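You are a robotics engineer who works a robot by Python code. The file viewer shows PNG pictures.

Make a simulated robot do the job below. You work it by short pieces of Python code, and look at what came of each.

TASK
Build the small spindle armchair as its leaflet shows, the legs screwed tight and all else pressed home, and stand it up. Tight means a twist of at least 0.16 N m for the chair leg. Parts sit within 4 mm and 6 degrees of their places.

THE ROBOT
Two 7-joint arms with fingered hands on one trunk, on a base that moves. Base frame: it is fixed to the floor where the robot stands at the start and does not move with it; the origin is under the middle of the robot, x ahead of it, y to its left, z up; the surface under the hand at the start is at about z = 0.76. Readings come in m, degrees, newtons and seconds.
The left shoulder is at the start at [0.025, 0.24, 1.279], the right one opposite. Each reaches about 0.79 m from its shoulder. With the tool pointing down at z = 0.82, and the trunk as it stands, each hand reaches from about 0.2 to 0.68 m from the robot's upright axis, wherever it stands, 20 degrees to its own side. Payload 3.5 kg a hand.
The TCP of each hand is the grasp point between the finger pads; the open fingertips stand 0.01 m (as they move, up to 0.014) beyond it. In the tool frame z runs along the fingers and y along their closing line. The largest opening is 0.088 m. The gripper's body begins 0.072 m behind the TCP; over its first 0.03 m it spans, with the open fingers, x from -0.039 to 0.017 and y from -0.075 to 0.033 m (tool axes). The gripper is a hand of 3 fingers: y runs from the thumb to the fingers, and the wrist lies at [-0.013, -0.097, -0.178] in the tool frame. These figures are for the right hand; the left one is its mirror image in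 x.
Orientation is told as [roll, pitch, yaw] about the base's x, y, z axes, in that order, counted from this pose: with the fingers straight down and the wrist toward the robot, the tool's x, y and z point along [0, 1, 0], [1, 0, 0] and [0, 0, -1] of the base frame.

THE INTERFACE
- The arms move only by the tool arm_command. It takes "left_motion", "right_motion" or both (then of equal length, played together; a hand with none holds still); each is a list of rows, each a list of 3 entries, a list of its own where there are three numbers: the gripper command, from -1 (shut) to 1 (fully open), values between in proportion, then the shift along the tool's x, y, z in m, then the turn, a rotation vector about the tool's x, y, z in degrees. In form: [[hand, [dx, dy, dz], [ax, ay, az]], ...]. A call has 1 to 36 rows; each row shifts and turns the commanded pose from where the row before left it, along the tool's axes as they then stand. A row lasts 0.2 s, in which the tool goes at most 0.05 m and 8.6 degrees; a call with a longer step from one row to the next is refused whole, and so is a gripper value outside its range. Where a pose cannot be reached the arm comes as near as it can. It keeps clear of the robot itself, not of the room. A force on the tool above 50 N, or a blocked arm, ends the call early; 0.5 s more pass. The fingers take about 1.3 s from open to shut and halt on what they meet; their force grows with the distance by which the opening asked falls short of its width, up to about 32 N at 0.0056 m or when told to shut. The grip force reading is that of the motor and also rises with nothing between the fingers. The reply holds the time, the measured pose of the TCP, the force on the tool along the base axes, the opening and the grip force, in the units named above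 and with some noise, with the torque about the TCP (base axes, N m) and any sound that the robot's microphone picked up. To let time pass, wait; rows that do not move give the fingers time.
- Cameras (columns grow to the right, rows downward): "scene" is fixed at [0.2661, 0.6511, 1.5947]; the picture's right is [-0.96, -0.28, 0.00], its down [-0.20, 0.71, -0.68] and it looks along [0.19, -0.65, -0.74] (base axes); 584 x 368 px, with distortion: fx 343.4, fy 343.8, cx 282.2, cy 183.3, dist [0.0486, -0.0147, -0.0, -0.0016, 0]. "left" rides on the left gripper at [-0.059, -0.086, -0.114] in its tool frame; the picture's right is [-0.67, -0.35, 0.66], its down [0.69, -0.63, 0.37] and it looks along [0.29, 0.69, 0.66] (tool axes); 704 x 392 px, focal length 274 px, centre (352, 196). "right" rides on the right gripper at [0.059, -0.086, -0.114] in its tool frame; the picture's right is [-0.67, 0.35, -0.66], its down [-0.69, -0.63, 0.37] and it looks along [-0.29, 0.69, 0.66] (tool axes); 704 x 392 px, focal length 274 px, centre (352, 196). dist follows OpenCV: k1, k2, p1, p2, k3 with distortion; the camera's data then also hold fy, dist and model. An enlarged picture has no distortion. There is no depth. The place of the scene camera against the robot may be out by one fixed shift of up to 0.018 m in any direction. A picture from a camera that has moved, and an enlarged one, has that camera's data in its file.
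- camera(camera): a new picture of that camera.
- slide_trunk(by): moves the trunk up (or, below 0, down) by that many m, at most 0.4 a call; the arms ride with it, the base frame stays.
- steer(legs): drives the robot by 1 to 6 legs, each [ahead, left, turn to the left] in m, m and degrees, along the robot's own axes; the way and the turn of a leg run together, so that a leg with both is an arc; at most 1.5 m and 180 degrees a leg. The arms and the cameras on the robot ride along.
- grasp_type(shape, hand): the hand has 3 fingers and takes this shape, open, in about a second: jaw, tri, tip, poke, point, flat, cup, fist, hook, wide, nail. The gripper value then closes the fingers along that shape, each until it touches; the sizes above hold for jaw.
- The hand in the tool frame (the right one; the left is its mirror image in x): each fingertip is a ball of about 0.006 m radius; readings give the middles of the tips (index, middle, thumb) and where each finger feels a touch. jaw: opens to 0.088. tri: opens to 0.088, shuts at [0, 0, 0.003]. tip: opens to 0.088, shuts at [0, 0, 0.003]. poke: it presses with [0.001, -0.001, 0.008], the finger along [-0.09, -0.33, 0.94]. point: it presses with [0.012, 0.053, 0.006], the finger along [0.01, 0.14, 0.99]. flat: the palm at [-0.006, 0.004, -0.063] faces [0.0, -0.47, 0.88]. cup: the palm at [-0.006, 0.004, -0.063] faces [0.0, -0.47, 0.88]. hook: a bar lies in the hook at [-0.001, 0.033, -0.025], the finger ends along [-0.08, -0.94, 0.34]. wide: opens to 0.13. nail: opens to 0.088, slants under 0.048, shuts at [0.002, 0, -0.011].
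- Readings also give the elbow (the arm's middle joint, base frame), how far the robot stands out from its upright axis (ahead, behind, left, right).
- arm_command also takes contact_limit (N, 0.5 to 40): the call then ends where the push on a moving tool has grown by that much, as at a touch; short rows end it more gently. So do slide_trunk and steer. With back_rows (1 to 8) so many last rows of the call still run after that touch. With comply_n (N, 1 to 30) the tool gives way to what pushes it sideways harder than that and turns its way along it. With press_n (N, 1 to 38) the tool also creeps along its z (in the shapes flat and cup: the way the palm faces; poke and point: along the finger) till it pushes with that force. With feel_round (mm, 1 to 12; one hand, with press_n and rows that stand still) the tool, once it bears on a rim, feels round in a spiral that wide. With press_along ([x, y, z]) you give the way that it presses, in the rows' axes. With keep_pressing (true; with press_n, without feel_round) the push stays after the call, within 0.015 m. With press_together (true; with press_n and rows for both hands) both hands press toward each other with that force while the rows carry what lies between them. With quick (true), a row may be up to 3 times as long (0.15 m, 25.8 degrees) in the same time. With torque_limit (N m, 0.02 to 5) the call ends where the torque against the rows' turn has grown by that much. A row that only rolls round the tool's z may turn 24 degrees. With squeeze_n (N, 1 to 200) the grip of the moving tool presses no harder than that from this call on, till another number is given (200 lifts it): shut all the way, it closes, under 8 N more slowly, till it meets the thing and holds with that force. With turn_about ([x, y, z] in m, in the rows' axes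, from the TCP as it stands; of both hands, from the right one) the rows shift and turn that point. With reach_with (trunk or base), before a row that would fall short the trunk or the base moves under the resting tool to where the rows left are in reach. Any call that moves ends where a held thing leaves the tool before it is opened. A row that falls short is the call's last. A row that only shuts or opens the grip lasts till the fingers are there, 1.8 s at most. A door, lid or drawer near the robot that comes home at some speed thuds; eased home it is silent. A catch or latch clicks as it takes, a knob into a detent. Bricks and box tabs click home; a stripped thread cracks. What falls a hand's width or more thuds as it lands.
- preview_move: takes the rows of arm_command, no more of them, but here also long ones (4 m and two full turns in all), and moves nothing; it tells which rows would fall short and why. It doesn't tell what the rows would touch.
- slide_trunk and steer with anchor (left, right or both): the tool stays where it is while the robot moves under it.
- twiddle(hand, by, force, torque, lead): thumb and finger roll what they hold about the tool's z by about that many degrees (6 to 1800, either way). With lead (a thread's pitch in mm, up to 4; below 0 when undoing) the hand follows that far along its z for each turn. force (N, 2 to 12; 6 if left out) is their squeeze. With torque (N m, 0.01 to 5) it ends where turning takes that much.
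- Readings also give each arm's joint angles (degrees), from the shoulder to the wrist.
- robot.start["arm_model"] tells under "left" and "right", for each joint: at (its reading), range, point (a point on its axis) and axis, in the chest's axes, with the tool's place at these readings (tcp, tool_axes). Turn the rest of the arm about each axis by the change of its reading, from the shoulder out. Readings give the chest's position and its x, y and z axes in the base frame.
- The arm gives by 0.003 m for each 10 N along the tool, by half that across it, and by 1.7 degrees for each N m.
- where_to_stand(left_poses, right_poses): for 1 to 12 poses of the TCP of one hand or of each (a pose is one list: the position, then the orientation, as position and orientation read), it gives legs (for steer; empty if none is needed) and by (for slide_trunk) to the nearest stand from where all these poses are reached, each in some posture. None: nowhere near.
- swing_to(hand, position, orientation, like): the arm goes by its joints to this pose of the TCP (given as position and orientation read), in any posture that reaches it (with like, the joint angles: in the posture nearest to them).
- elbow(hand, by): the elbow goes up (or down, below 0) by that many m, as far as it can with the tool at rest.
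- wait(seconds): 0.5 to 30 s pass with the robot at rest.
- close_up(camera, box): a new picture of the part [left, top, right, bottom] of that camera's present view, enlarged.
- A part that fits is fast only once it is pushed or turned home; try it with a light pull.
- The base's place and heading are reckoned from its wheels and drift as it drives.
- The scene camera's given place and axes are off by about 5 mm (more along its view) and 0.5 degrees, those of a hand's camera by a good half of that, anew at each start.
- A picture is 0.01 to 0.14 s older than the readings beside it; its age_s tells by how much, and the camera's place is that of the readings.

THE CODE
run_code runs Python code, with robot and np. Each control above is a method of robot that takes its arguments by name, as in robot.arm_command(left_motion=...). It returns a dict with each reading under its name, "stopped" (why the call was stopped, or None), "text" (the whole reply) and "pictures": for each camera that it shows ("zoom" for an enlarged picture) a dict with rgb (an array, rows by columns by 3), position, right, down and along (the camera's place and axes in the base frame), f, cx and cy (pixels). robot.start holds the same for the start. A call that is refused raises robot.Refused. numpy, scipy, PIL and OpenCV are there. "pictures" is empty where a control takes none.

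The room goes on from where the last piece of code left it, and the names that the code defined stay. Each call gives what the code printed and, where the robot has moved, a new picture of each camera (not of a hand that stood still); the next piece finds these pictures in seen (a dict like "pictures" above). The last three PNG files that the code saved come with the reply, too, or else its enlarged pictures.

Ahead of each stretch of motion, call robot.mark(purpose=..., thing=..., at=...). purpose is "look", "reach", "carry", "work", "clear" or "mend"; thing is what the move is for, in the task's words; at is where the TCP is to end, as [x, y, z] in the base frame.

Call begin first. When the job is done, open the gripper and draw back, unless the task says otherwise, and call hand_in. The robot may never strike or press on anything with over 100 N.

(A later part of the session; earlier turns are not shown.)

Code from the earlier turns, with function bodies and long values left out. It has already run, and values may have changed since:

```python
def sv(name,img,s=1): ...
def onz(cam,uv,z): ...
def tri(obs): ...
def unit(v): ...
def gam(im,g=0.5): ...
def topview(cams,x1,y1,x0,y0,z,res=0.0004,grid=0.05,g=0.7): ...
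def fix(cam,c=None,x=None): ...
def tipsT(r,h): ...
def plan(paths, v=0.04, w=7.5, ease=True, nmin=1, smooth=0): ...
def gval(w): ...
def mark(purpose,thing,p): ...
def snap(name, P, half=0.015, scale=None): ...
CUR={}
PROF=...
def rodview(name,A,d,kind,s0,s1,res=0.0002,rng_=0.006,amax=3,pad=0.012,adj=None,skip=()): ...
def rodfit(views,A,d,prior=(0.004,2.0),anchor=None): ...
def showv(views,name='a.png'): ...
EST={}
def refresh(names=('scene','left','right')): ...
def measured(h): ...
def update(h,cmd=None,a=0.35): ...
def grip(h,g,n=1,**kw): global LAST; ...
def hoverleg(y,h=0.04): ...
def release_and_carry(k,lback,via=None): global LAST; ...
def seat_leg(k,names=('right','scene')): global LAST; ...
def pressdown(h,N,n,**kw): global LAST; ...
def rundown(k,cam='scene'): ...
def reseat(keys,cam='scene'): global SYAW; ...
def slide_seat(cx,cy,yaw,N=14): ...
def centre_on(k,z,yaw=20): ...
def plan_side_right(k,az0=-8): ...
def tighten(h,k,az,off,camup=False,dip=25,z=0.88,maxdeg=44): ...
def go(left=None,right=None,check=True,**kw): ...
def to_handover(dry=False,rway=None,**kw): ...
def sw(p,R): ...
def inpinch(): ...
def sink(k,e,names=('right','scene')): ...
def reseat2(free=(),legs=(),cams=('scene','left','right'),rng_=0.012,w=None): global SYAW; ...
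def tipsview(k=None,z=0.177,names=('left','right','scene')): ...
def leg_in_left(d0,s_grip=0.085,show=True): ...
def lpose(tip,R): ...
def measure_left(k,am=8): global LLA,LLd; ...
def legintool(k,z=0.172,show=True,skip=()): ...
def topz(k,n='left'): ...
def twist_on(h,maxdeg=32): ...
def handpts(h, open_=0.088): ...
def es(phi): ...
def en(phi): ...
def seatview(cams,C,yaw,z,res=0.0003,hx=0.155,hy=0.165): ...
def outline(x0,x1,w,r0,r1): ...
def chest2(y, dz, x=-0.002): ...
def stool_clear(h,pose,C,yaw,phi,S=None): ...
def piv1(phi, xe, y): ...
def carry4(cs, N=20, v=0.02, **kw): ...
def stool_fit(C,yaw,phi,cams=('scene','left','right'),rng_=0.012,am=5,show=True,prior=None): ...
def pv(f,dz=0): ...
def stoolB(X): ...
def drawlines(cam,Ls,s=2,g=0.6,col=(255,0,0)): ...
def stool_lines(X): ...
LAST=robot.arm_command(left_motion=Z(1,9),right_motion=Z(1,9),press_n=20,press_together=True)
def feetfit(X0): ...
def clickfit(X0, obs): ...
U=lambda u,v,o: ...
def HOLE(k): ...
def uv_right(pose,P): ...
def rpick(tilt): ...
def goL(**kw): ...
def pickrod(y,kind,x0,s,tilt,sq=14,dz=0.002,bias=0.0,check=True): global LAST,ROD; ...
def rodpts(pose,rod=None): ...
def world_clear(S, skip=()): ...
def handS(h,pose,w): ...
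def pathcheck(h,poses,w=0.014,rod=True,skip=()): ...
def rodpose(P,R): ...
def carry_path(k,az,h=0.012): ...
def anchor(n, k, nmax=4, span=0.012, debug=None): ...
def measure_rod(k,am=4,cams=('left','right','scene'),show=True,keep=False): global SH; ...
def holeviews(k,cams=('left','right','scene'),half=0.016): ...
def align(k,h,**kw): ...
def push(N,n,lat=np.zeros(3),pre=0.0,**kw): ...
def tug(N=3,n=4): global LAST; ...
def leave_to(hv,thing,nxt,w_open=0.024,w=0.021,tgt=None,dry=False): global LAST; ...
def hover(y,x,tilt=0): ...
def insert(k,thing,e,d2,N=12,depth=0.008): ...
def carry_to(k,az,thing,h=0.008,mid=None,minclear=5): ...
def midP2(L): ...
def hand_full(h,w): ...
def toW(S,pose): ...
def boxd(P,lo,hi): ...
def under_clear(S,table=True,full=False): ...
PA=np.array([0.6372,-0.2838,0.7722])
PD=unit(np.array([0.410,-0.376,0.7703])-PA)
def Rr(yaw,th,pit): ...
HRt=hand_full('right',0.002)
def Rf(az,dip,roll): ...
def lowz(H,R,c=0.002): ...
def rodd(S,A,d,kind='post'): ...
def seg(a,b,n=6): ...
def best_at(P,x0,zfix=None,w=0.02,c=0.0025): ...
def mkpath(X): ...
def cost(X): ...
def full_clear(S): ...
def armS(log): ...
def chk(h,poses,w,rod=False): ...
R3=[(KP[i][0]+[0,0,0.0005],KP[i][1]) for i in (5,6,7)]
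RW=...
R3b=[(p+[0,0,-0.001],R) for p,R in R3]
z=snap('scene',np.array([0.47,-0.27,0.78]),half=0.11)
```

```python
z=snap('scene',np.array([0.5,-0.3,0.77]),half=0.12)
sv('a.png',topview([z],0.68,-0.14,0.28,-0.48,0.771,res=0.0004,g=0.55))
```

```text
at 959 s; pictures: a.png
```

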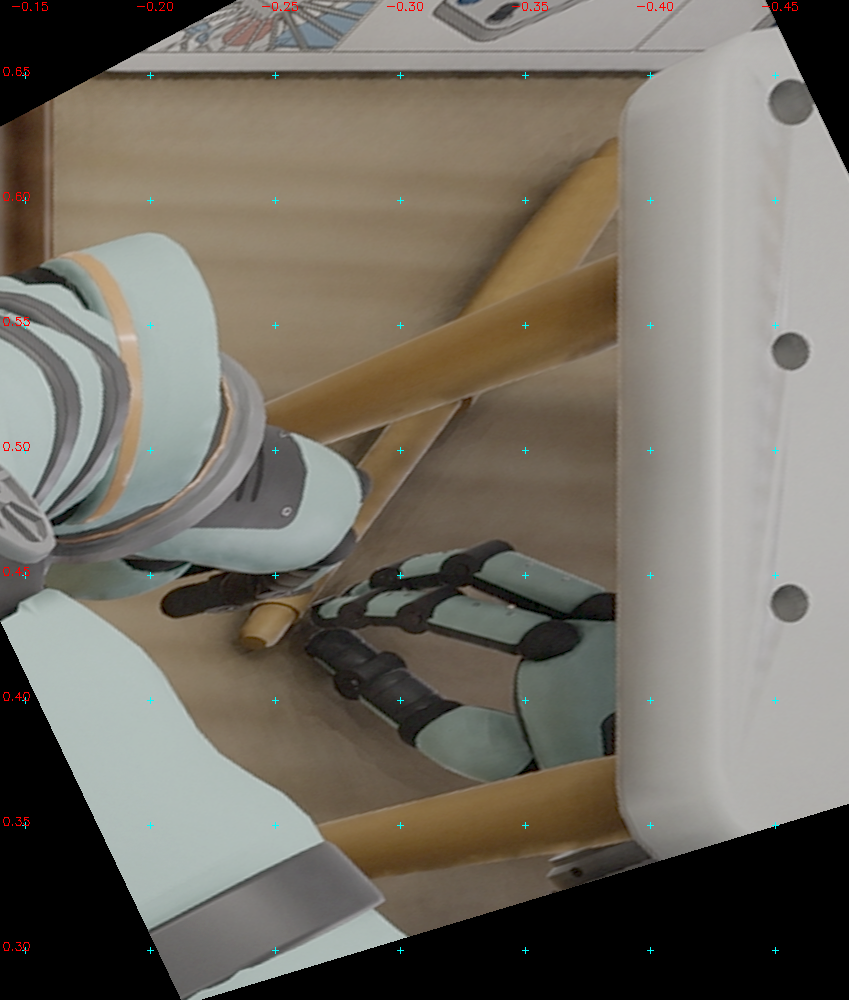

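```python
A=np.array([0.621,-0.389,0.7722]); d=unit(np.array([0.423,-0.241,0.7703])-A)
v1=rodview('scene',A,d,'post',0.02,0.24,rng_=0.006,amax=3,skip=[(0.085,0.15),(0.17,0.225)]); showv([v1])
print(v1['a'],v1['b'],v1['n'],v1['sm'])
PA2,PD2=A,d
HL=hand_full('left',0.03)
def search(P,yaws,ths,pits,H,top=8):
    res=[]
    for yaw in yaws:
        for th in ths:
            for pit in pits:
                R=Rr(yaw,th,pit); p=np.r_[P[:2],lowz(H,R,0.0005)]; o=under_clear(toW(H,(p,R)),table=False,full=True); k=min(o,key=o.get)
                res.append((o[k],k,yaw,th,pit,round(p[2],4),o))
    res.sort(key=lambda a:-a[0])
    for r in res[:top]: print('  ',r)
for s in (0.21,0.222):
    P=A+s*d; print(s,P)
    for yaw in (-30,-20,-10): search(P,[yaw],(5,10,15,20),(-10,0,10,20,30),HL,3)
```

```text
0.0002480394955428849 0.0023967277916846336 [-0.4986 -0.6599  0.5621] 0.10050000000000006
0.21 [ 0.4528 -0.2633  0.7706]
   (-14, 'BL', -30, 10, -10, np.float64(0.7743), {'BL': -14, 'FL': 86, 'BR': 114, 'FR': 145, 'seat': -10, 'tray': 45, 'shorts': 72})
   (-15, 'BL', -30, 20, -10, np.float64(0.7779), {'BL': -15, 'FL': 89, 'BR': 116, 'FR': 151, 'seat': 13, 'tray': 29, 'shorts': 49})
   (-17, 'BL', -30, 15, -10, np.float64(0.7761), {'BL': -17, 'FL': 88, 'BR': 115, 'FR': 149, 'seat': 2, 'tray': 37, 'shorts': 60})
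   (-7, 'BL', -20, 10, -10, np.float64(0.7743), {'BL': -7, 'FL': 82, 'BR': 111, 'FR': 144, 'seat': -6, 'tray': 45, 'shorts': 76})
   (-8, 'BL', -20, 15, -10, np.float64(0.7761), {'BL': -8, 'FL': 86, 'BR': 112, 'FR': 148, 'seat': 5, 'tray': 37, 'shorts': 64})
   (-8, 'BL', -20, 20, -10, np.float64(0.7779), {'BL': -8, 'FL': 87, 'BR': 114, 'FR': 150, 'seat': 17, 'tray': 29, 'shorts': 52})
   (0, 'BL', -10, 15, -10, np.float64(0.7761), {'BL': 0, 'FL': 68, 'BR': 111, 'FR': 147, 'seat': 6, 'tray': 37, 'shorts': 71})
   (-2, 'BL', -10, 20, -10, np.float64(0.7779), {'BL': -2, 'FL': 74, 'BR': 113, 'FR': 151, 'seat': 18, 'tray': 29, 'shorts': 60})
   (-6, 'seat', -10, 10, -10, np.float64(0.7743), {'BL': 0, 'FL': 61, 'BR': 109, 'FR': 144, 'seat': -6, 'tray': 45, 'shorts': 83})
0.222 [ 0.4432 -0.2561  0.7705]
   (-4, 'BL', -30, 20, -10, np.float64(0.7779), {'BL': -4, 'FL': 78, 'BR': 127, 'FR': 151, 'seat': 18, 'tray': 29, 'shorts': 44})
   (-5, 'seat', -30, 10, -10, np.float64(0.7743), {'BL': -3, 'FL': 75, 'BR': 124, 'FR': 146, 'seat': -5, 'tray': 44, 'shorts': 67})
   (-5, 'BL', -30, 15, -10, np.float64(0.7761), {'BL': -5, 'FL': 77, 'BR': 125, 'FR': 149, 'seat': 6, 'tray': 37, 'shorts': 55})
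   (4, 'BL', -20, 15, -10, np.float64(0.7761), {'BL': 4, 'FL': 75, 'BR': 123, 'FR': 148, 'seat': 9, 'tray': 37, 'shorts': 59})
   (2, 'BL', -20, 20, -10, np.float64(0.7779), {'BL': 2, 'FL': 77, 'BR': 124, 'FR': 150, 'seat': 20, 'tray': 29, 'shorts': 47})
   (-3, 'seat', -20, 10, -10, np.float64(0.7743), {'BL': 4, 'FL': 75, 'BR': 121, 'FR': 144, 'seat': -3, 'tray': 43, 'shorts': 71})
   (9, 'BL', -10, 15, -10, np.float64(0.7761), {'BL': 9, 'FL': 68, 'BR': 121, 'FR': 147, 'seat': 10, 'tray': 37, 'shorts': 66})
   (9, 'BL', -10, 20, -10, np.float64(0.7779), {'BL': 9, 'FL': 74, 'BR': 123, 'FR': 150, 'seat': 21, 'tray': 29, 'shorts': 54})
   (-2, 'seat', -10, 10, -10, np.float64(0.7743), {'BL': 11, 'FL': 61, 'BR': 119, 'FR': 144, 'seat': -2, 'tray': 42, 'shorts': 78})
at 959 s; pictures: a.png
```

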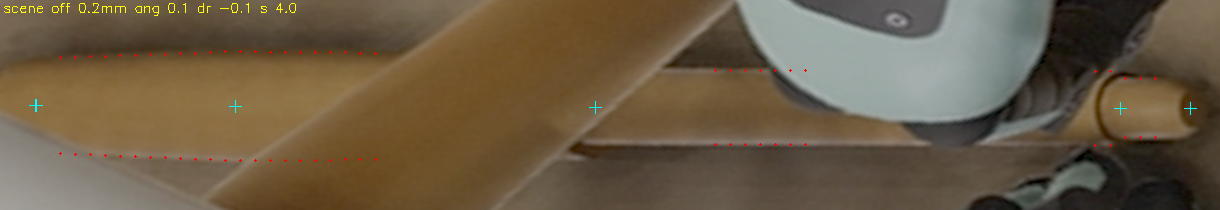

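```python
for s in (0.20,0.212,0.222):
    P=A+s*d; print(s,P)
    for yaw in (-37,-28,-18): search(P,[yaw],(5,10,15),(-15,-20,-25,-30,-35),HL,2)
```

```text
0.2 [ 0.4608 -0.2693  0.7707]
   (2, 'BL', -37, 5, -35, np.float64(0.7722), {'BL': 2, 'FL': 63, 'BR': 113, 'FR': 143, 'seat': 11, 'tray': 9, 'shorts': 39})
   (1, 'BL', -37, 5, -30, np.float64(0.7721), {'BL': 1, 'FL': 69, 'BR': 112, 'FR': 143, 'seat': 2, 'tray': 19, 'shorts': 47})
   (8, 'BL', -28, 5, -35, np.float64(0.7722), {'BL': 8, 'FL': 62, 'BR': 110, 'FR': 139, 'seat': 10, 'tray': 9, 'shorts': 47})
   (6, 'BL', -28, 10, -30, np.float64(0.774), {'BL': 6, 'FL': 70, 'BR': 110, 'FR': 142, 'seat': 12, 'tray': 12, 'shorts': 45})
   (10, 'seat', -18, 10, -30, np.float64(0.774), {'BL': 13, 'FL': 60, 'BR': 106, 'FR': 139, 'seat': 10, 'tray': 12, 'shorts': 57})
   (10, 'BL', -18, 15, -25, np.float64(0.7759), {'BL': 10, 'FL': 71, 'BR': 107, 'FR': 144, 'seat': 15, 'tray': 14, 'shorts': 53})
0.212 [ 0.4512 -0.2621  0.7706]
   (9, 'tray', -37, 5, -35, np.float64(0.7722), {'BL': 12, 'FL': 53, 'BR': 123, 'FR': 143, 'seat': 15, 'tray': 9, 'shorts': 33})
   (9, 'BL', -37, 10, -30, np.float64(0.774), {'BL': 9, 'FL': 60, 'BR': 123, 'FR': 147, 'seat': 16, 'tray': 12, 'shorts': 33})
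   (13, 'BL', -28, 15, -25, np.float64(0.7759), {'BL': 13, 'FL': 66, 'BR': 120, 'FR': 147, 'seat': 19, 'tray': 14, 'shorts': 37})
   (12, 'tray', -28, 10, -30, np.float64(0.774), {'BL': 16, 'FL': 59, 'BR': 120, 'FR': 143, 'seat': 15, 'tray': 12, 'shorts': 39})
   (14, 'tray', -18, 15, -25, np.float64(0.7759), {'BL': 19, 'FL': 65, 'BR': 117, 'FR': 144, 'seat': 19, 'tray': 14, 'shorts': 47})
   (12, 'tray', -18, 10, -30, np.float64(0.774), {'BL': 23, 'FL': 54, 'BR': 117, 'FR': 139, 'seat': 13, 'tray': 12, 'shorts': 50})
0.222 [ 0.4432 -0.2561  0.7705]
   (14, 'tray', -37, 15, -25, np.float64(0.7759), {'BL': 16, 'FL': 60, 'BR': 131, 'FR': 150, 'seat': 22, 'tray': 14, 'shorts': 28})
   (12, 'seat', -37, 10, -25, np.float64(0.7741), {'BL': 16, 'FL': 57, 'BR': 131, 'FR': 147, 'seat': 12, 'tray': 21, 'shorts': 37})
   (14, 'BL', -28, 15, -20, np.float64(0.776), {'BL': 14, 'FL': 64, 'BR': 127, 'FR': 148, 'seat': 17, 'tray': 23, 'shorts': 40})
   (14, 'tray', -28, 15, -25, np.float64(0.7759), {'BL': 21, 'FL': 58, 'BR': 129, 'FR': 148, 'seat': 22, 'tray': 14, 'shorts': 32})
   (17, 'seat', -18, 15, -20, np.float64(0.776), {'BL': 20, 'FL': 62, 'BR': 125, 'FR': 145, 'seat': 17, 'tray': 23, 'shorts': 47})
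   (14, 'tray', -18, 15, -25, np.float64(0.7759), {'BL': 27, 'FL': 56, 'BR': 126, 'FR': 144, 'seat': 22, 'tray': 14, 'shorts': 42})
at 959 s; pictures: none, as the robot has not moved
```

```python
HC=hand_full('left',0.016); HO=hand_full('left',0.024); out=[]
def oc(H,p,R): o=under_clear(toW(H,(p,R)),table=False,full=True); k=min(o,key=o.get); return o[k],k
for x in (0.37,0.38,0.39,0.40):
  for y in (-0.215,-0.205,-0.195):
    for yaw in (-40,-33,-26,-19):
        u=np.array([-np.cos(np.radians(yaw)),-np.sin(np.radians(yaw)),0]); P=np.array([x,y,0.7715]); A0=P-0.218*u
        rp=np.c_[A0+np.linspace(0,0.246,25)[:,None]*u,np.interp(np.linspace(0,0.246,25),*PROF['post'].T)]; rc=under_clear(rp,table=False)
        if rc[1]<0.005: continue
        c1=max((oc(HO,P+[0,0,0.001],Rr(yaw+3,10,pit)),pit) for pit in (-25,-15,-5))
        c2=max((oc(HO,A0+0.152*u-[0,0,0.001],Rr(yaw,th,pit)),th,pit) for th in (5,9) for pit in (0,-7,-14))
        out.append((min(c1[0][0],c2[0][0]),x,y,yaw,c1,c2,rc[0],round(rc[1]*1000)))
out.sort(key=lambda a:-a[0])
for o in out[:14]: print(o)
```

```text
(7, 0.38, -0.215, -26, ((11, 'tray'), -5), ((7, 'seat'), 9, -14), 'BL', 19)
(5, 0.39, -0.215, -26, ((11, 'tray'), -5), ((5, 'BL'), 9, -14), 'BL', 14)
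(4, 0.37, -0.215, -19, ((4, 'FL'), -5), ((13, 'seat'), 9, -14), 'BL', 8)
(4, 0.38, -0.205, -33, ((4, 'tray'), -5), ((7, 'seat'), 9, -14), 'BL', 24)
(4, 0.39, -0.205, -33, ((4, 'tray'), -5), ((6, 'BL'), 9, -14), 'BL', 18)
(2, 0.37, -0.215, -26, ((2, 'FL'), -5), ((7, 'seat'), 9, -14), 'FL', 14)
(2, 0.38, -0.205, -26, ((2, 'tray'), -5), ((14, 'seat'), 9, -14), 'BL', 10)
(2, 0.39, -0.205, -26, ((2, 'tray'), -5), ((7, 'BL'), 9, -14), 'BL', 5)
(1, 0.37, -0.205, -26, ((1, 'FL'), -5), ((14, 'seat'), 9, -14), 'BL', 14)
(1, 0.38, -0.215, -33, ((9, 'FL'), -5), ((1, 'seat'), 9, -14), 'FL', 24)
(1, 0.38, -0.205, -40, ((6, 'tray'), -5), ((1, 'seat'), 9, -14), 'tray', 24)
(1, 0.39, -0.215, -33, ((13, 'tray'), -5), ((1, 'BL'), 9, -14), 'BL', 26)
(1, 0.39, -0.205, -40, ((6, 'tray'), -5), ((1, 'seat'), 9, -14), 'tray', 24)
(-1, 0.37, -0.215, -33, ((-1, 'FL'), -5), ((1, 'seat'), 9, -14), 'FL', 17)
at 959 s; pictures: none, as the robot has not moved
```

```python
Ppin=PA2+0.216*PD2; print(Ppin)
p,R=EST['right']
RX=[(p+[-0.012,-0.022,0.012],R),(np.array([0.375,-0.315,0.80]),Rf(17,49,-97)),RW[3]]
HOV=(np.r_[Ppin[:2]-0.012*PD2[:2],0.790],Rr(-30,13,-26))
LI=[(np.array([0.415,-0.14,0.83]),Rr(-8,21,-6)),(np.array([0.42,-0.205,0.805]),Rr(-22,18,-18)),HOV]
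pl=plan({'left':[EST['left']]+LI,'right':[EST['right']]+RX},0.016,5,smooth=1)
chk('left',pl['left'],0.022); chk('right',pl['right'],0.003)
print('rod L',[round(rodd(toW(hand_full('left',0.022),ps),PA2,PD2)*1000) for ps in pl['left']]); print('rod R',[round(rodd(toW(HRt,ps),PA2,PD2)*1000) for ps in pl['right']])
def hh(a,b): return round((np.linalg.norm(a[:,None,:3]-b[None,:,:3],axis=2)-a[:,None,3]-b[None,:,3]).min()*1000)
print('hands',[hh(toW(HO,a),toW(HRt,b)) for a,b in zip(pl['left'],pl['right'])])
_=go(left=LI,right=RX,v=0.016,w=5,smooth=1,dry=True,quiet=True)
```

```text
[ 0.448  -0.2597  0.7705]
left hand ('seat', 2) [42, 36, 30, 24, 18, 14, 20, 21, 19, 12, 9, 4, 2]
left err 0.0000 margin 29 body 0.085 low elbow [0.3105 0.0775 1.0693] q end [ 69.   6. -90.  46. -43.  37.  51.]
    room clearance of forearm (0.084, array([ 0.4658, -0.1196,  0.9294]), 'table')
   forearm ('seat', 19)
right hand ('tab', 3) [3, 7, 11, 14, 17, 20, 23, 25, 26, 26, 27, 28, 28]
right err 0.0002 margin 28 body 0.102 low elbow [ 0.0188 -0.495   0.9411] q end [ -28.   26.  -15.  116.  114.   -4. -102.]
    room clearance of forearm (0.043, array([ 0.2567, -0.3598,  0.8538]), 'table')
   forearm ('FR', 35)
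rod L [127, 113, 97, 82, 67, 53, 40, 29, 19, 15, 11, 11, 7]
rod R [5, 13, 23, 33, 44, 55, 65, 74, 82, 91, 99, 107, 112]
hands [123, 115, 105, 97, 88, 80, 71, 65, 64, 66, 70, 75, 81]
left err 0.0000 margin 29 body 0.085 low elbow [0.3105 0.0775 1.0693] q end [ 69.   6. -90.  46. -43.  37.  51.]
    room clearance of forearm (0.084, array([ 0.4658, -0.1196,  0.9294]), 'table')
right err 0.0002 margin 28 body 0.102 low elbow [ 0.0188 -0.495   0.9411] q end [ -28.   26.  -15.  116.  114.   -4. -102.]
    room clearance of forearm (0.043, array([ 0.2567, -0.3598,  0.8538]), 'table')
13 rows; ['every row is in reach']
at 959 s; pictures: scene
```

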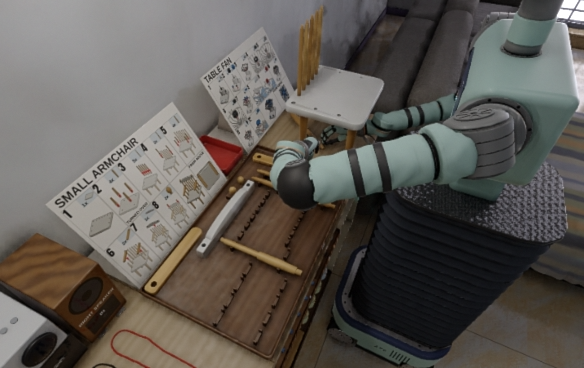

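```python
HOV=(np.r_[Ppin[:2]+0.016*PD2[:2],0.787],Rr(-30,15,-25))
LI=[(np.array([0.415,-0.14,0.83]),Rr(-8,21,-6)),(np.array([0.415,-0.205,0.803]),Rr(-22,19,-18)),HOV]
pl=plan({'left':[EST['left']]+LI,'right':[EST['right']]+RX},0.016,5,smooth=1)
chk('left',pl['left'],0.022); print('rod L',[round(rodd(toW(hand_full('left',0.022),ps),PA2,PD2)*1000) for ps in pl['left']])
assert min(full_clear(toW(hand_full('left',0.022),ps))[1] for ps in pl['left'])>=10
mark('mend','back post',HOV[0])
goL(left=LI,right=RX,gl=gval(0.022),v=0.016,w=5,smooth=1,hold=1,contact_limit=3)
refresh()
z=snap('left',Ppin,half=0.04); sv('a.png',drawlines(z,[np.array([PA2,PA2+0.246*PD2])],s=1,g=0.55))
z=snap('right',np.array([0.44,-0.21,0.85]),half=0.10); sv('b.png',drawlines(z,[np.array([PA2,PA2+0.246*PD2])],s=2,g=0.5))
print(tipsT(LAST,'left'))
```

```text
left hand ('tray', 13) [43, 37, 30, 24, 18, 13, 16, 18, 21, 19, 15, 13]
left err 0.0002 margin 35 body 0.099 low elbow [0.3127 0.1094 1.0653] q end [ 67.  12. -90.  57. -43.  33.  53.]
    room clearance of forearm (0.078, array([ 0.4485, -0.0999,  0.9228]), 'table')
   forearm ('seat', 39)
rod L [127, 114, 99, 84, 69, 55, 42, 30, 21, 13, 11, 7]
t 967.1 stopped: None | trunk [-0.282, 0.172]
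  left T [ 0.436  -0.2506  0.7855] rpy [  24.6  -15.1 -120.1] F [ 1.1 -0.2 -0.4] M [-0.    0.01 -0.02] w 0.0195 grip 0.0 q [68, 12, -91, 56, -42, 33, 53]
  right T [ 0.3299 -0.3312  0.8029] rpy [ -6.3 -40.4  24.5] F [0.1 0.5 0.4] M [-0.01  0.01 -0.01] w 0.0028 grip 0.2 q [-28, 27, -15, 116, 117, -3, -104]
   off target left [-0.3 -0.7 -1. ] mm [ 0.2  0.4 -0.2] elbow [0.3116 0.1075 1.0675]
   off target right [-0.2 -1.   1.2] mm [0.4 0.3 0.4] elbow [-0.1103 -0.4763  0.9637]
[[ 0.4248 -0.2645  0.7847]
 [ 0.4367 -0.2701  0.79  ]
 [ 0.4452 -0.2376  0.7783]]
at 967 s; pictures: scene, right, left, a.png, b.png
```

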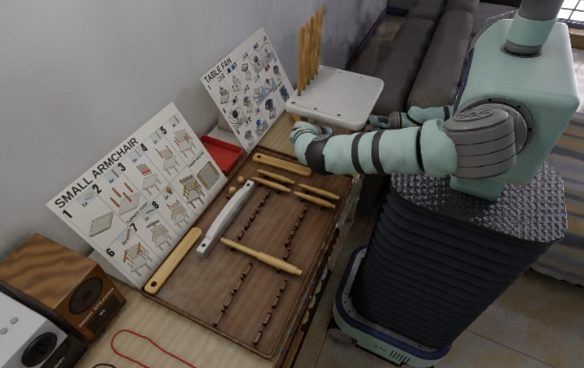

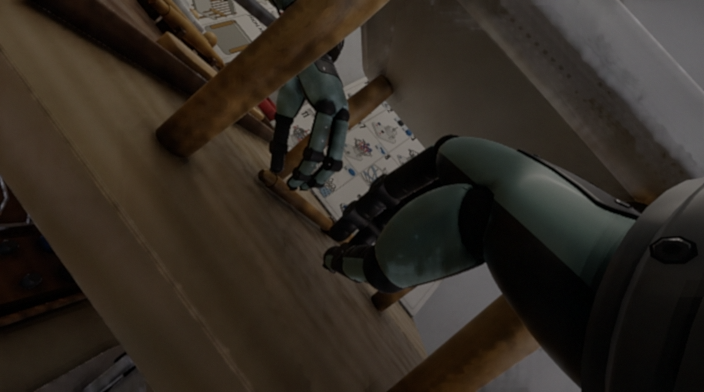

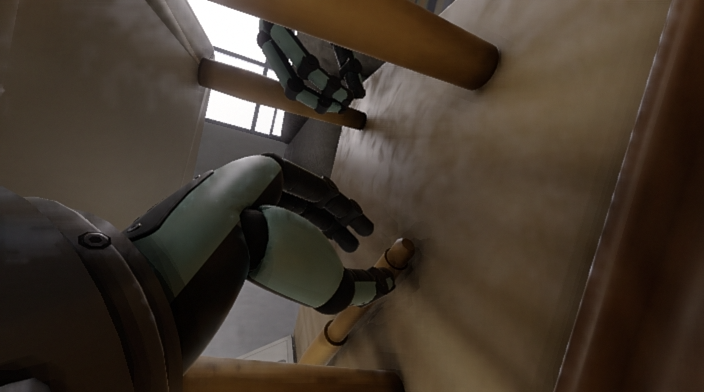

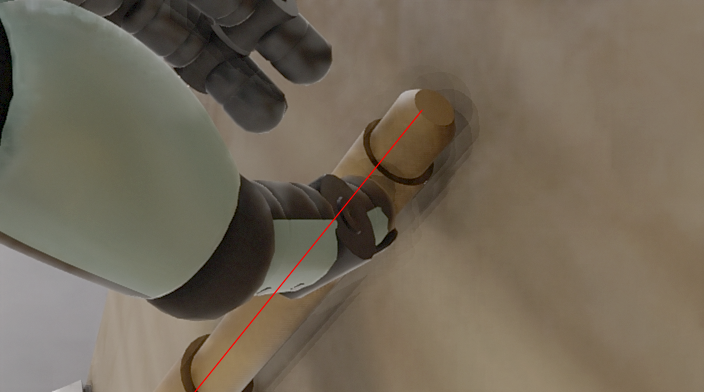

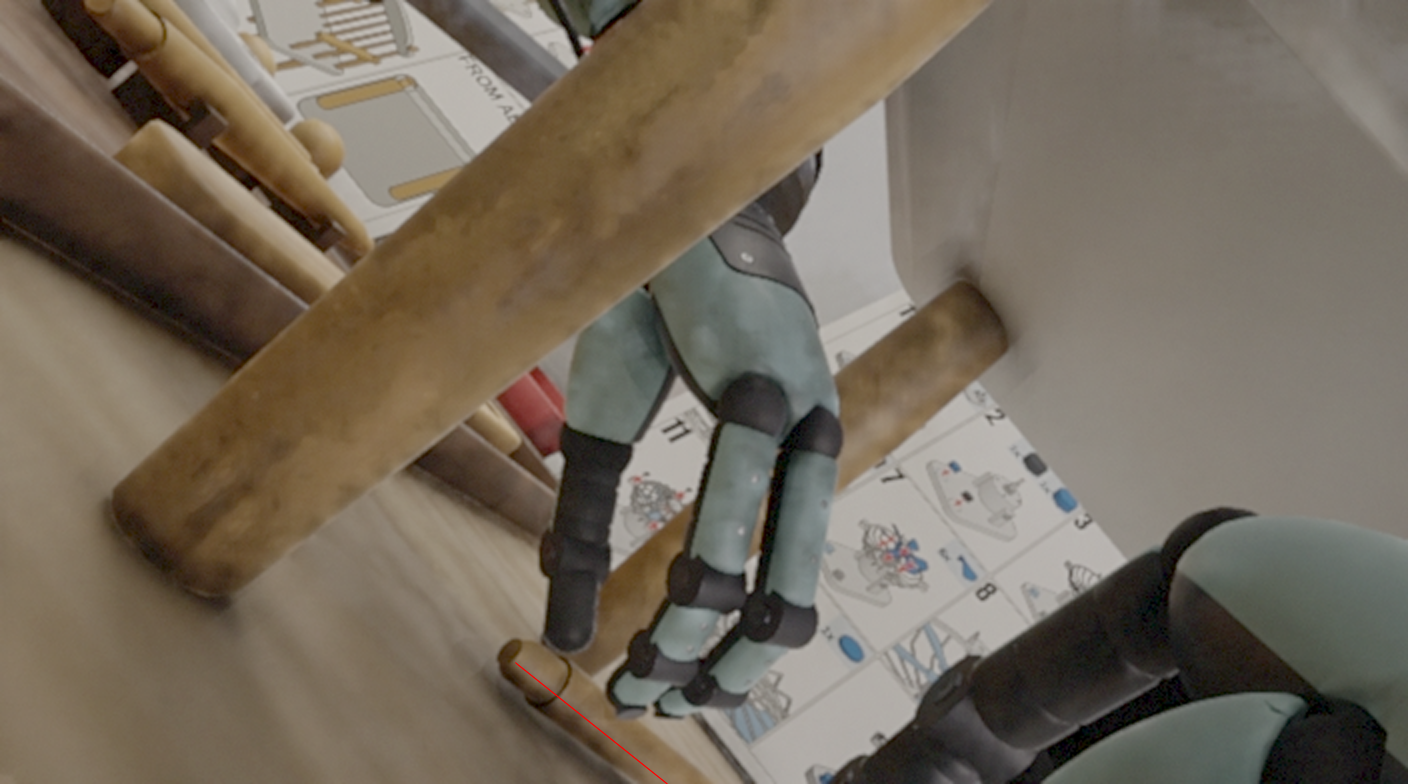

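```python
zl=snap('left',Ppin,half=0.04); zr=snap('right',np.array([0.44,-0.21,0.85]),half=0.10)
print(tri([(fix(zl),(433,105)),(fix(zr),(511/2,657/2))]))
print('left camera ray at z=.7703',onz(fix(zl),(433,105),0.7703),'right',onz(fix(zr),(511/2,657/2),0.7703))
vs=[rodview('left',PA2,PD2,'post',0.135,0.244,rng_=0.006,amax=3,skip=[(0.175,0.222)]),rodview('right',PA2,PD2,'post',0.15,0.244,rng_=0.006,amax=3,skip=[(0.185,0.205)])]
showv(vs); print(rodfit(vs,PA2,PD2))
```

```text
(array([ 0.4226, -0.2403,  0.77  ]), array([0.0008, 0.0008]))
left camera ray at z=.7703 [ 0.422  -0.2383  0.7703] right [ 0.4242 -0.2402  0.7703]
(array([ 0.6236, -0.3855,  0.7735]), array([-0.8042,  0.5943, -0.01  ]))
at 967 s; pictures: a.png
```

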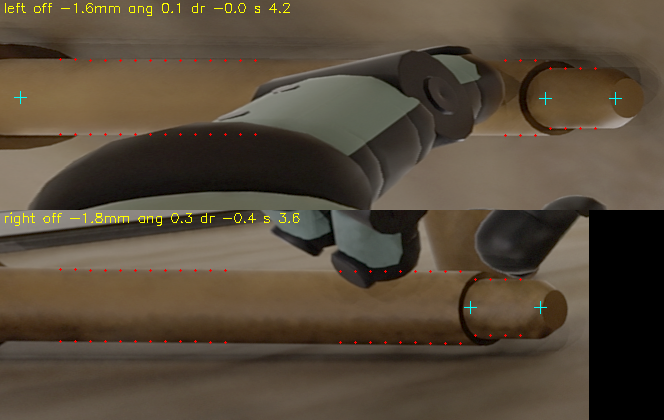

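```python
t=(np.array([0.4485,-0.2578,0.7718]),Rr(-32,10,-26)); print(full_clear(toW(hand_full('left',0.02),t)),under_clear(toW(hand_full('left',0.02),t),full=True))
mark('mend','back post',t[0])
go(left=[t],v=0.004,w=1.5,contact_limit=2)
print(tipsT(LAST,'left'))
grip('left',-1,n=2,squeeze_n=12); update('left'); print(tipsT(LAST,'left'))
refresh()
z=snap('left',Ppin,half=0.04); sv('a.png',gam(z['rgb'],0.55))
z=snap('right',Ppin+[0,0,0.01],half=0.035); sv('b.png',gam(z['rgb'],0.5))
```

```text
('tab', -1) {'BL': 16, 'FL': 61, 'BR': 128, 'FR': 149, 'seat': 14, 'tray': 17, 'shorts': 37, 'table': -1}
t 969.1 stopped: stopped in row 7 (left hand): the force on the tool changed by as much as was asked; the commanded pose now lies on the row's line, as far along as the tool got | trunk [-0.282, 0.172]
  left T [ 0.4469 -0.2573  0.7741] rpy [  25.8  -10.9 -121.7] F [ 0.4 -0.5 -0.4] M [ 0.01 -0.01 -0.02] w 0.0206 grip 0.0 q [69, 8, -92, 50, -44, 35, 51]
  + stopped in row 7 (left hand) the force on the tool changed by as much as was asked; the commanded pose now lies on the row's line, as far along as the tool got
   off target left [-3.   0.4  3.1] mm [-0.6  0.7  0.3] elbow [0.309  0.0866 1.0676]
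[[ 0.4354 -0.2708  0.772 ]
 [ 0.4469 -0.277   0.7775]
 [ 0.457  -0.2429  0.7681]]
t 970.3 stopped: None | trunk [-0.282, 0.172]
  left T [ 0.4463 -0.2559  0.7742] rpy [  26.   -10.4 -121.7] F [-1.   0.8  0.2] mean [-0.3   0.1   0.26] M [ 0.   -0.01 -0.04] w 0.0078 grip 11.2 q [69, 8, -93, 50, -44, 34, 51]
     touch [[-0.0037, 0.0061, 0.0028], [0.0094, 0.0052, 0.0054], [0.0004, -0.0078, 0.0026]]
     tips [[-0.0054, 0.0095, 0.0028], [0.0102, 0.0092, 0.0027], [0.0002, -0.0123, 0.002]]
[[ 0.4378 -0.2627  0.7711]
 [ 0.4505 -0.2687  0.7779]
 [ 0.4534 -0.2464  0.7703]]
at 970 s; pictures: scene, left, a.png, b.png
```

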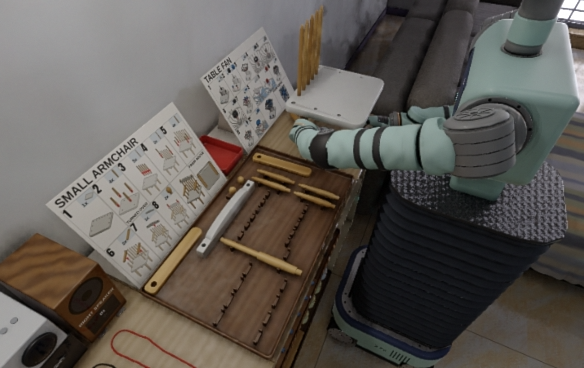

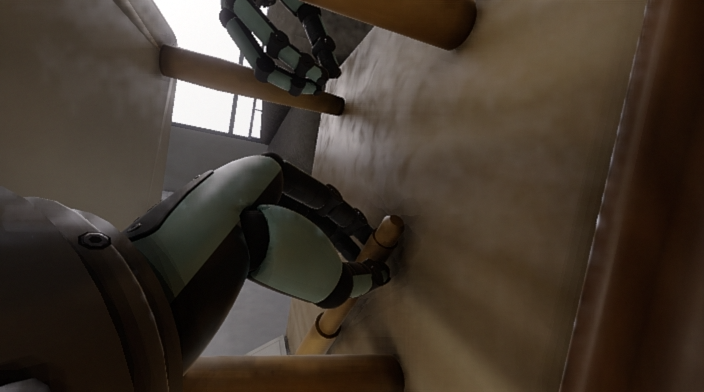

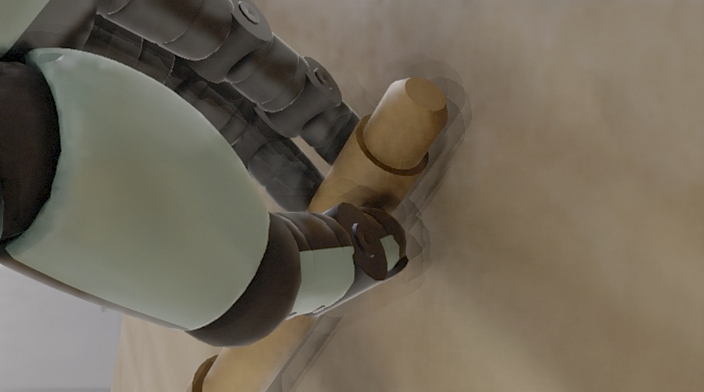

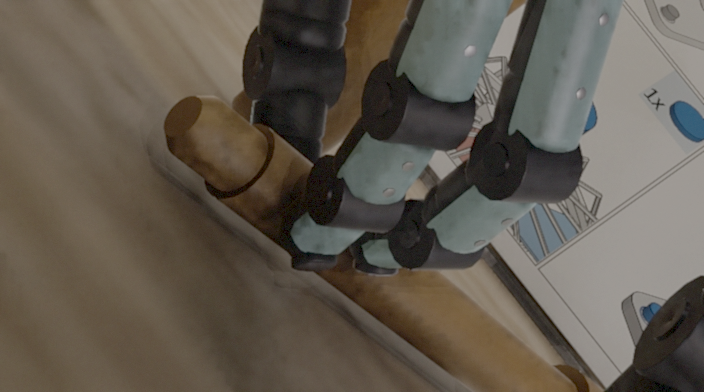

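```python
p,R=EST['left']
D=[(np.array([0.412,-0.233,0.776]),Rr(-28,10,-20)),(np.array([0.379,-0.214,0.776]),Rr(-22,9,-9))]
pl=plan({'left':[EST['left']]+D},0.008,3); chk('left',pl['left'],0.012)
print([under_clear(toW(hand_full('left',0.012),ps),table=False) for ps in pl['left'][-3:]], under_clear(toW(hand_full('left',0.022),D[-1]),full=True))
mark('mend','back post',D[-1][0])
go(left=D,v=0.008,w=3,contact_limit=3,hold=1); EST['left']=measured('left')
refresh()
sv('a.png',topview([CUR['left']],0.62,-0.13,0.28,-0.40,0.771,res=0.0005,g=0.55))
z=snap('right',np.array([0.42,-0.24,0.79]),half=0.08); sv('b.png',gam(z['rgb'],0.5))
z=snap('scene',np.array([0.47,-0.26,0.77]),half=0.12); sv('c.png',topview([z],0.66,-0.13,0.28,-0.42,0.771,res=0.0005,g=0.55))
```

```text
left hand ('tab', 3) [3, 3, 3, 4, 4, 4, 4, 4, 4, 4, 4]
left err 0.0001 margin 31 body 0.091 low elbow [0.3122 0.0894 1.0699] q end [  77.   16. -107.   72.  -39.   23.   81.]
    room clearance of forearm (0.076, array([ 0.4521, -0.1126,  0.921 ]), 'table')
   forearm ('seat', 27)
[('FL', np.float64(0.014058502158164881)), ('FL', np.float64(0.009668446100269106)), ('FL', np.float64(0.00787892898010836))] {'BL': 74, 'FL': 7, 'BR': 191, 'FR': 159, 'seat': 20, 'tray': 12, 'shorts': 54, 'table': 3}
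t 974.0 stopped: None | trunk [-0.282, 0.172]
  left T [ 0.3804 -0.2122  0.7752] rpy [   9.4   -9.1 -112. ] F [-0.  -0.5  0.5] M [-0.03 -0.05 -0.01] w 0.0066 grip 12.5 q [78, 16, -107, 73, -38, 22, 80]
     touch [[-0.0042, 0.0048, 0.0037], [0.008, 0.0065, 0.0053], [0.0014, -0.0079, 0.0045]]
   off target left [ 0.7  1.1 -0.2] mm [-0.2 -0.3  0. ] elbow [0.333  0.1189 1.1175]
at 974 s; pictures: scene, left, a.png, b.png, c.png
```

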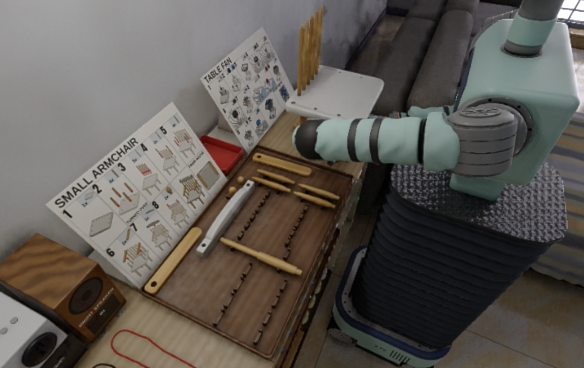

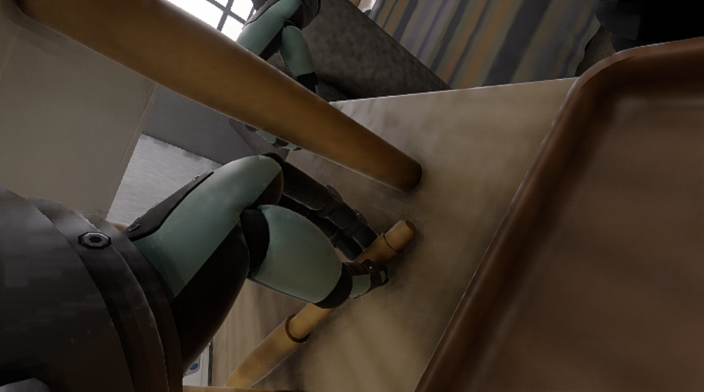

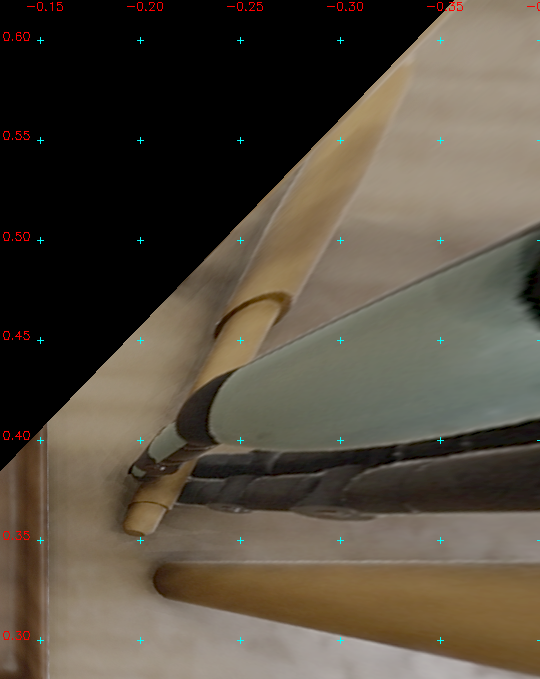

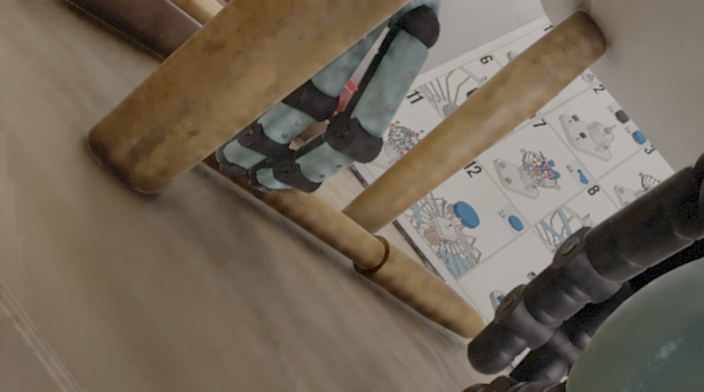

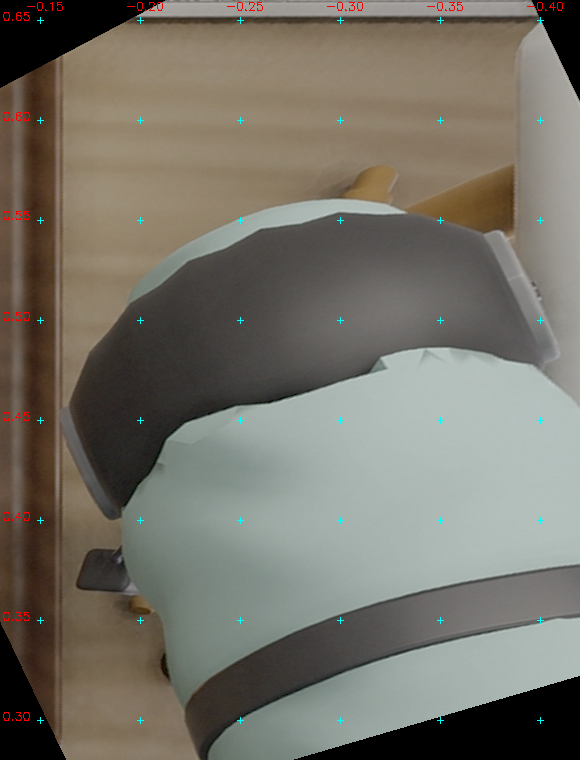

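```python
A=np.array([0.5725,-0.320,0.7725]); d=unit(np.array([0.356,-0.199,0.7712])-A)
vs=[rodview('left',A,d,'post',0.06,0.244,rng_=0.006,amax=3,skip=[(0.17,0.225),(0.115,0.14)]),rodview('right',A,d,'post',0.05,0.19,rng_=0.006,amax=3,skip=[(0.115,0.14)])]
showv(vs); A3,d3=rodfit(vs,A,d); print(A3,d3,np.degrees(np.arctan2(-d3[1],-d3[0])))
for s in (0.15,0.16,0.17,0.18):
    P=A3+s*d3; print(s,P)
    for yaw in (-27,-21): search(P,[yaw],(4,8,12),(-4,-9,-14),hand_full('left',0.019),2)
```

```text
[ 0.5761 -0.3134  0.7745] [-0.8878  0.4599 -0.0181] -27.384627293782756
0.15 [ 0.4429 -0.2444  0.7718]
   (9, 'BL', -27, 12, -14, np.float64(0.7738), {'BL': 9, 'FL': 68, 'BR': 138, 'FR': 159, 'seat': 12, 'tray': 31, 'shorts': 48})
   (3, 'seat', -27, 8, -14, np.float64(0.7727), {'BL': 10, 'FL': 66, 'BR': 137, 'FR': 156, 'seat': 3, 'tray': 35, 'shorts': 57})
   (12, 'BL', -21, 12, -14, np.float64(0.7738), {'BL': 12, 'FL': 68, 'BR': 137, 'FR': 157, 'seat': 13, 'tray': 30, 'shorts': 51})
   (4, 'seat', -21, 8, -14, np.float64(0.7727), {'BL': 13, 'FL': 66, 'BR': 136, 'FR': 154, 'seat': 4, 'tray': 35, 'shorts': 60})
0.16 [ 0.4341 -0.2398  0.7716]
   (15, 'seat', -27, 12, -14, np.float64(0.7738), {'BL': 19, 'FL': 59, 'BR': 146, 'FR': 159, 'seat': 15, 'tray': 28, 'shorts': 45})
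   (11, 'BL', -27, 12, -9, np.float64(0.7739), {'BL': 11, 'FL': 65, 'BR': 145, 'FR': 159, 'seat': 11, 'tray': 31, 'shorts': 54})
   (15, 'seat', -21, 12, -14, np.float64(0.7738), {'BL': 21, 'FL': 58, 'BR': 145, 'FR': 157, 'seat': 15, 'tray': 28, 'shorts': 48})
   (12, 'seat', -21, 12, -9, np.float64(0.7739), {'BL': 14, 'FL': 65, 'BR': 143, 'FR': 158, 'seat': 12, 'tray': 30, 'shorts': 56})
0.17 [ 0.4252 -0.2352  0.7714]
   (17, 'seat', -27, 12, -14, np.float64(0.7738), {'BL': 28, 'FL': 50, 'BR': 154, 'FR': 159, 'seat': 17, 'tray': 26, 'shorts': 43})
   (13, 'seat', -27, 12, -9, np.float64(0.7739), {'BL': 21, 'FL': 55, 'BR': 153, 'FR': 159, 'seat': 13, 'tray': 28, 'shorts': 51})
   (18, 'seat', -21, 12, -14, np.float64(0.7738), {'BL': 31, 'FL': 49, 'BR': 152, 'FR': 157, 'seat': 18, 'tray': 26, 'shorts': 45})
   (14, 'seat', -21, 12, -9, np.float64(0.7739), {'BL': 24, 'FL': 56, 'BR': 151, 'FR': 158, 'seat': 14, 'tray': 27, 'shorts': 53})
0.18 [ 0.4163 -0.2306  0.7712]
   (20, 'seat', -27, 12, -14, np.float64(0.7738), {'BL': 38, 'FL': 41, 'BR': 162, 'FR': 160, 'seat': 20, 'tray': 23, 'shorts': 40})
   (16, 'seat', -27, 12, -9, np.float64(0.7739), {'BL': 31, 'FL': 46, 'BR': 161, 'FR': 159, 'seat': 16, 'tray': 25, 'shorts': 49})
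   (21, 'seat', -21, 12, -14, np.float64(0.7738), {'BL': 41, 'FL': 40, 'BR': 160, 'FR': 158, 'seat': 21, 'tray': 23, 'shorts': 43})
   (17, 'seat', -21, 12, -9, np.float64(0.7739), {'BL': 33, 'FL': 46, 'BR': 159, 'FR': 158, 'seat': 17, 'tray': 24, 'shorts': 51})
at 974 s; pictures: a.png
```

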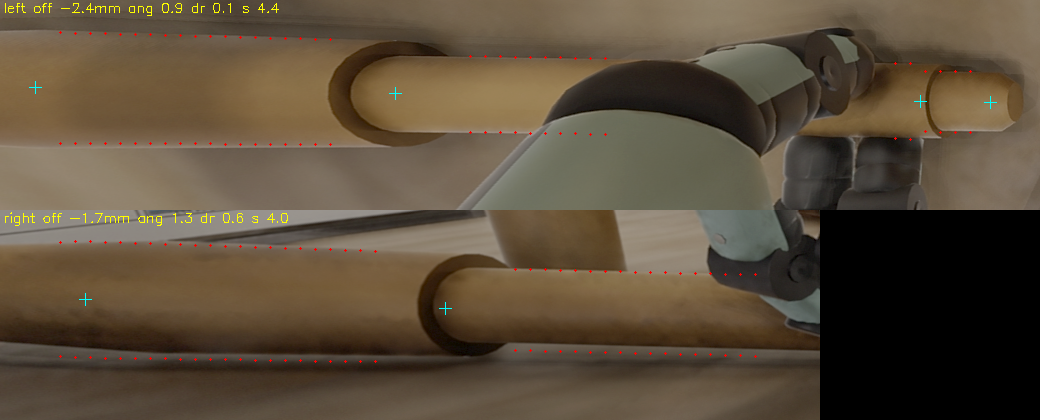

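```python
P=A3+0.16*d3; Rg=Rr(-26.5,7,-7)
G=[(np.r_[(A3+0.19*d3)[:2],0.776],Rr(-25,9,-9)),(np.r_[P[:2],0.7755],Rr(-26.5,8,-8))]
print(under_clear(toW(hand_full('left',0.019),G[-1]),full=True))
mark('mend','back post',np.r_[P[:2],0.771])
grip('left',gval(0.019),n=1)
go(left=G,v=0.008,w=2,contact_limit=2.5); print(tipsT(LAST,'left'))
assert not LAST['stopped']
go(left=[(np.r_[P[:2],0.7705],Rg)],v=0.002,w=1,contact_limit=2); print(tipsT(LAST,'left'))
refresh(('left','right'))
z=snap('left',P,half=0.04); sv('a.png',gam(z['rgb'],0.55))
z=snap('right',P+[0,0,0.01],half=0.035); sv('b.png',gam(z['rgb'],0.5))
```

```text
{'BL': 10, 'FL': 64, 'BR': 143, 'FR': 156, 'seat': -2, 'tray': 37, 'shorts': 68, 'table': 3}
t 975.2 stopped: None | trunk [-0.282, 0.172]
  left T [ 0.3803 -0.2122  0.775 ] rpy [   9.3   -9.1 -112. ] F [ 0.4 -0.7  0.2] mean [ 0.   -0.14  0.2 ] M [0.04 0.01 0.01] w 0.0176 grip 0.1 q [78, 16, -107, 73, -38, 22, 80]
     tips [[-0.005, 0.0151, 0.0043], [0.0099, 0.0165, 0.0031], [0.0007, -0.0155, 0.0031]]
t 978.2 stopped: None | trunk [-0.282, 0.172]
  left T [ 0.4341 -0.2399  0.7746] rpy [   7.7   -7.8 -116.2] F [ 0.2 -0.6 -0.1] M [ 0.01 -0.02  0.  ] w 0.0179 grip 0.1 q [76, 3, -103, 42, -40, 48, 64]
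   off target left [-0.1 -0.4 -0.5] mm [0.3 0.1 0.2] elbow [0.3159 0.0547 1.0945]
[[ 0.4233 -0.252   0.7718]
 [ 0.4359 -0.2593  0.7751]
 [ 0.4414 -0.2263  0.7691]]
t 979.3 stopped: stopped in row 3 (left hand): the force on the tool changed by as much as was asked; the commanded pose now lies on the row's line, as far along as the tool got | trunk [-0.282, 0.172]
  left T [ 0.4359 -0.2417  0.7733] rpy [   7.5   -7.8 -116.6] F [-0.2 -0.6  0.2] M [ 0.02 -0.01  0.04] w 0.0181 grip 0.0 q [76, 2, -103, 41, -40, 49, 64]
  + stopped in row 3 (left hand) the force on the tool changed by as much as was asked; the commanded pose now lies on the row's line, as far along as the tool got
   off target left [ 0.4 -1.9  3.1] mm [-0.9 -0.1 -0. ] elbow [0.3127 0.0506 1.0947]
[[ 0.425  -0.2537  0.7705]
 [ 0.4376 -0.2611  0.7738]
 [ 0.4433 -0.2282  0.7678]]
at 979 s; pictures: scene, left, a.png, b.png
```

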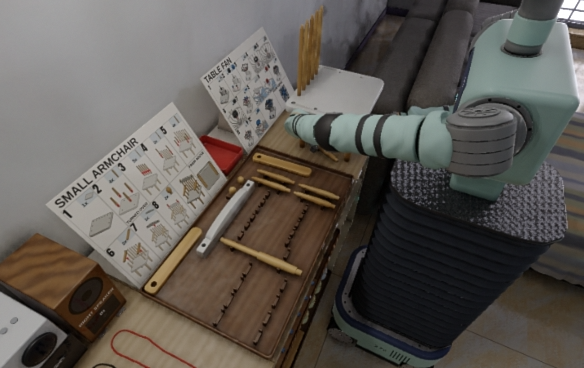

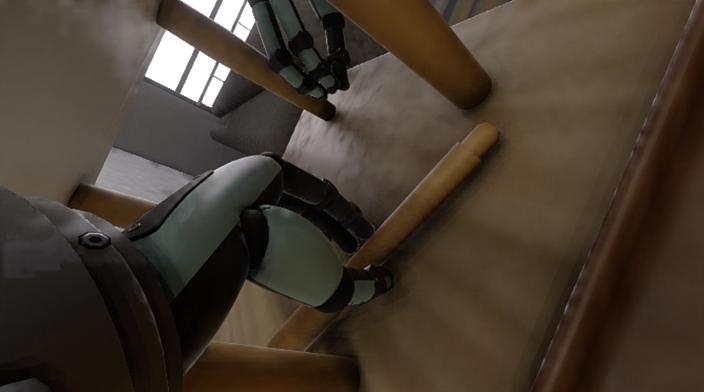

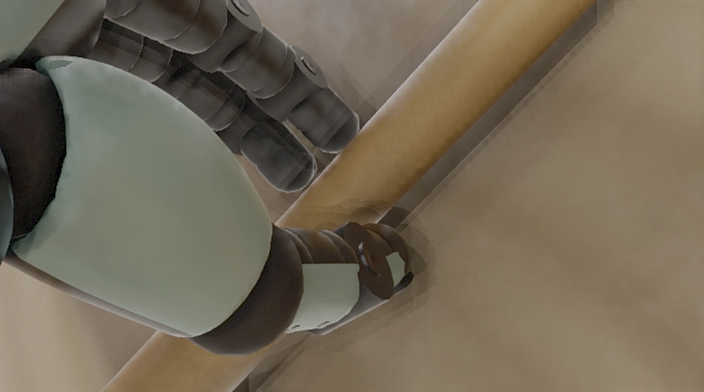

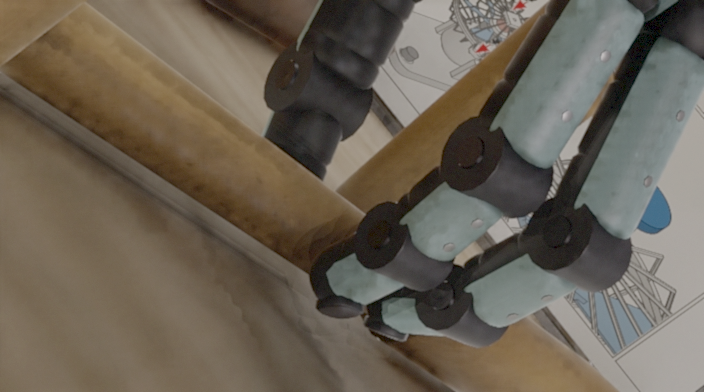

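```python
grip('left',-1,n=2,squeeze_n=17); update('left'); EST['left']=measured('left'); print(tipsT(LAST,'left'))
refresh(('left','right'))
p,R=EST['left']
vs=[rodview('left',A3,d3,'post',0.06,0.244,rng_=0.006,amax=4,skip=[(0.11,0.17)]),rodview('right',A3,d3,'post',0.05,0.23,rng_=0.006,amax=4,skip=[(0.115,0.175)])]
showv(vs); A4,d4=rodfit(vs,A3,d3); print(A4,d4,np.degrees(np.arctan2(-d4[1],-d4[0])))
ROD=dict(kind='post',A=R.T@(A4-p),d=R.T@d4); sg=-ROD['A']@ROD['d']; print(ROD,'s at grip',sg,'axis at grip (tool)',ROD['A']+sg*ROD['d'])
```

```text
t 980.4 stopped: None | trunk [-0.282, 0.172]
  left T [ 0.436  -0.2417  0.7732] rpy [   7.5   -7.8 -116.6] F [-1.1  0.2 -0.2] mean [0.1  0.14 0.23] M [-0.02 -0.02  0.07] w 0.0084 grip 16.7 q [76, 2, -103, 40, -40, 49, 64]
     touch [[-0.0049, 0.0064, 0.0022], [0.0094, 0.0066, 0.0028], [-0.0001, -0.0085, 0.0032]]
     tips [[-0.0051, 0.0093, 0.004], [0.0105, 0.0106, 0.0031], [0.0003, -0.0115, 0.003]]
[[ 0.4276 -0.2485  0.7699]
 [ 0.4409 -0.2562  0.773 ]
 [ 0.4416 -0.2322  0.7687]]
[ 0.5775 -0.3107  0.774 ] [-0.897   0.4419 -0.0096] -26.22400299960881
{'kind': 'post', 'A': array([ 0.1575, -0.0021,  0.0198]), 'd': array([-0.9927,  0.005 , -0.1203])} s at grip 0.158713425415103 axis at grip (tool) [-0.0001 -0.0013  0.0008]
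at 980 s; pictures: scene, left, a.png
```

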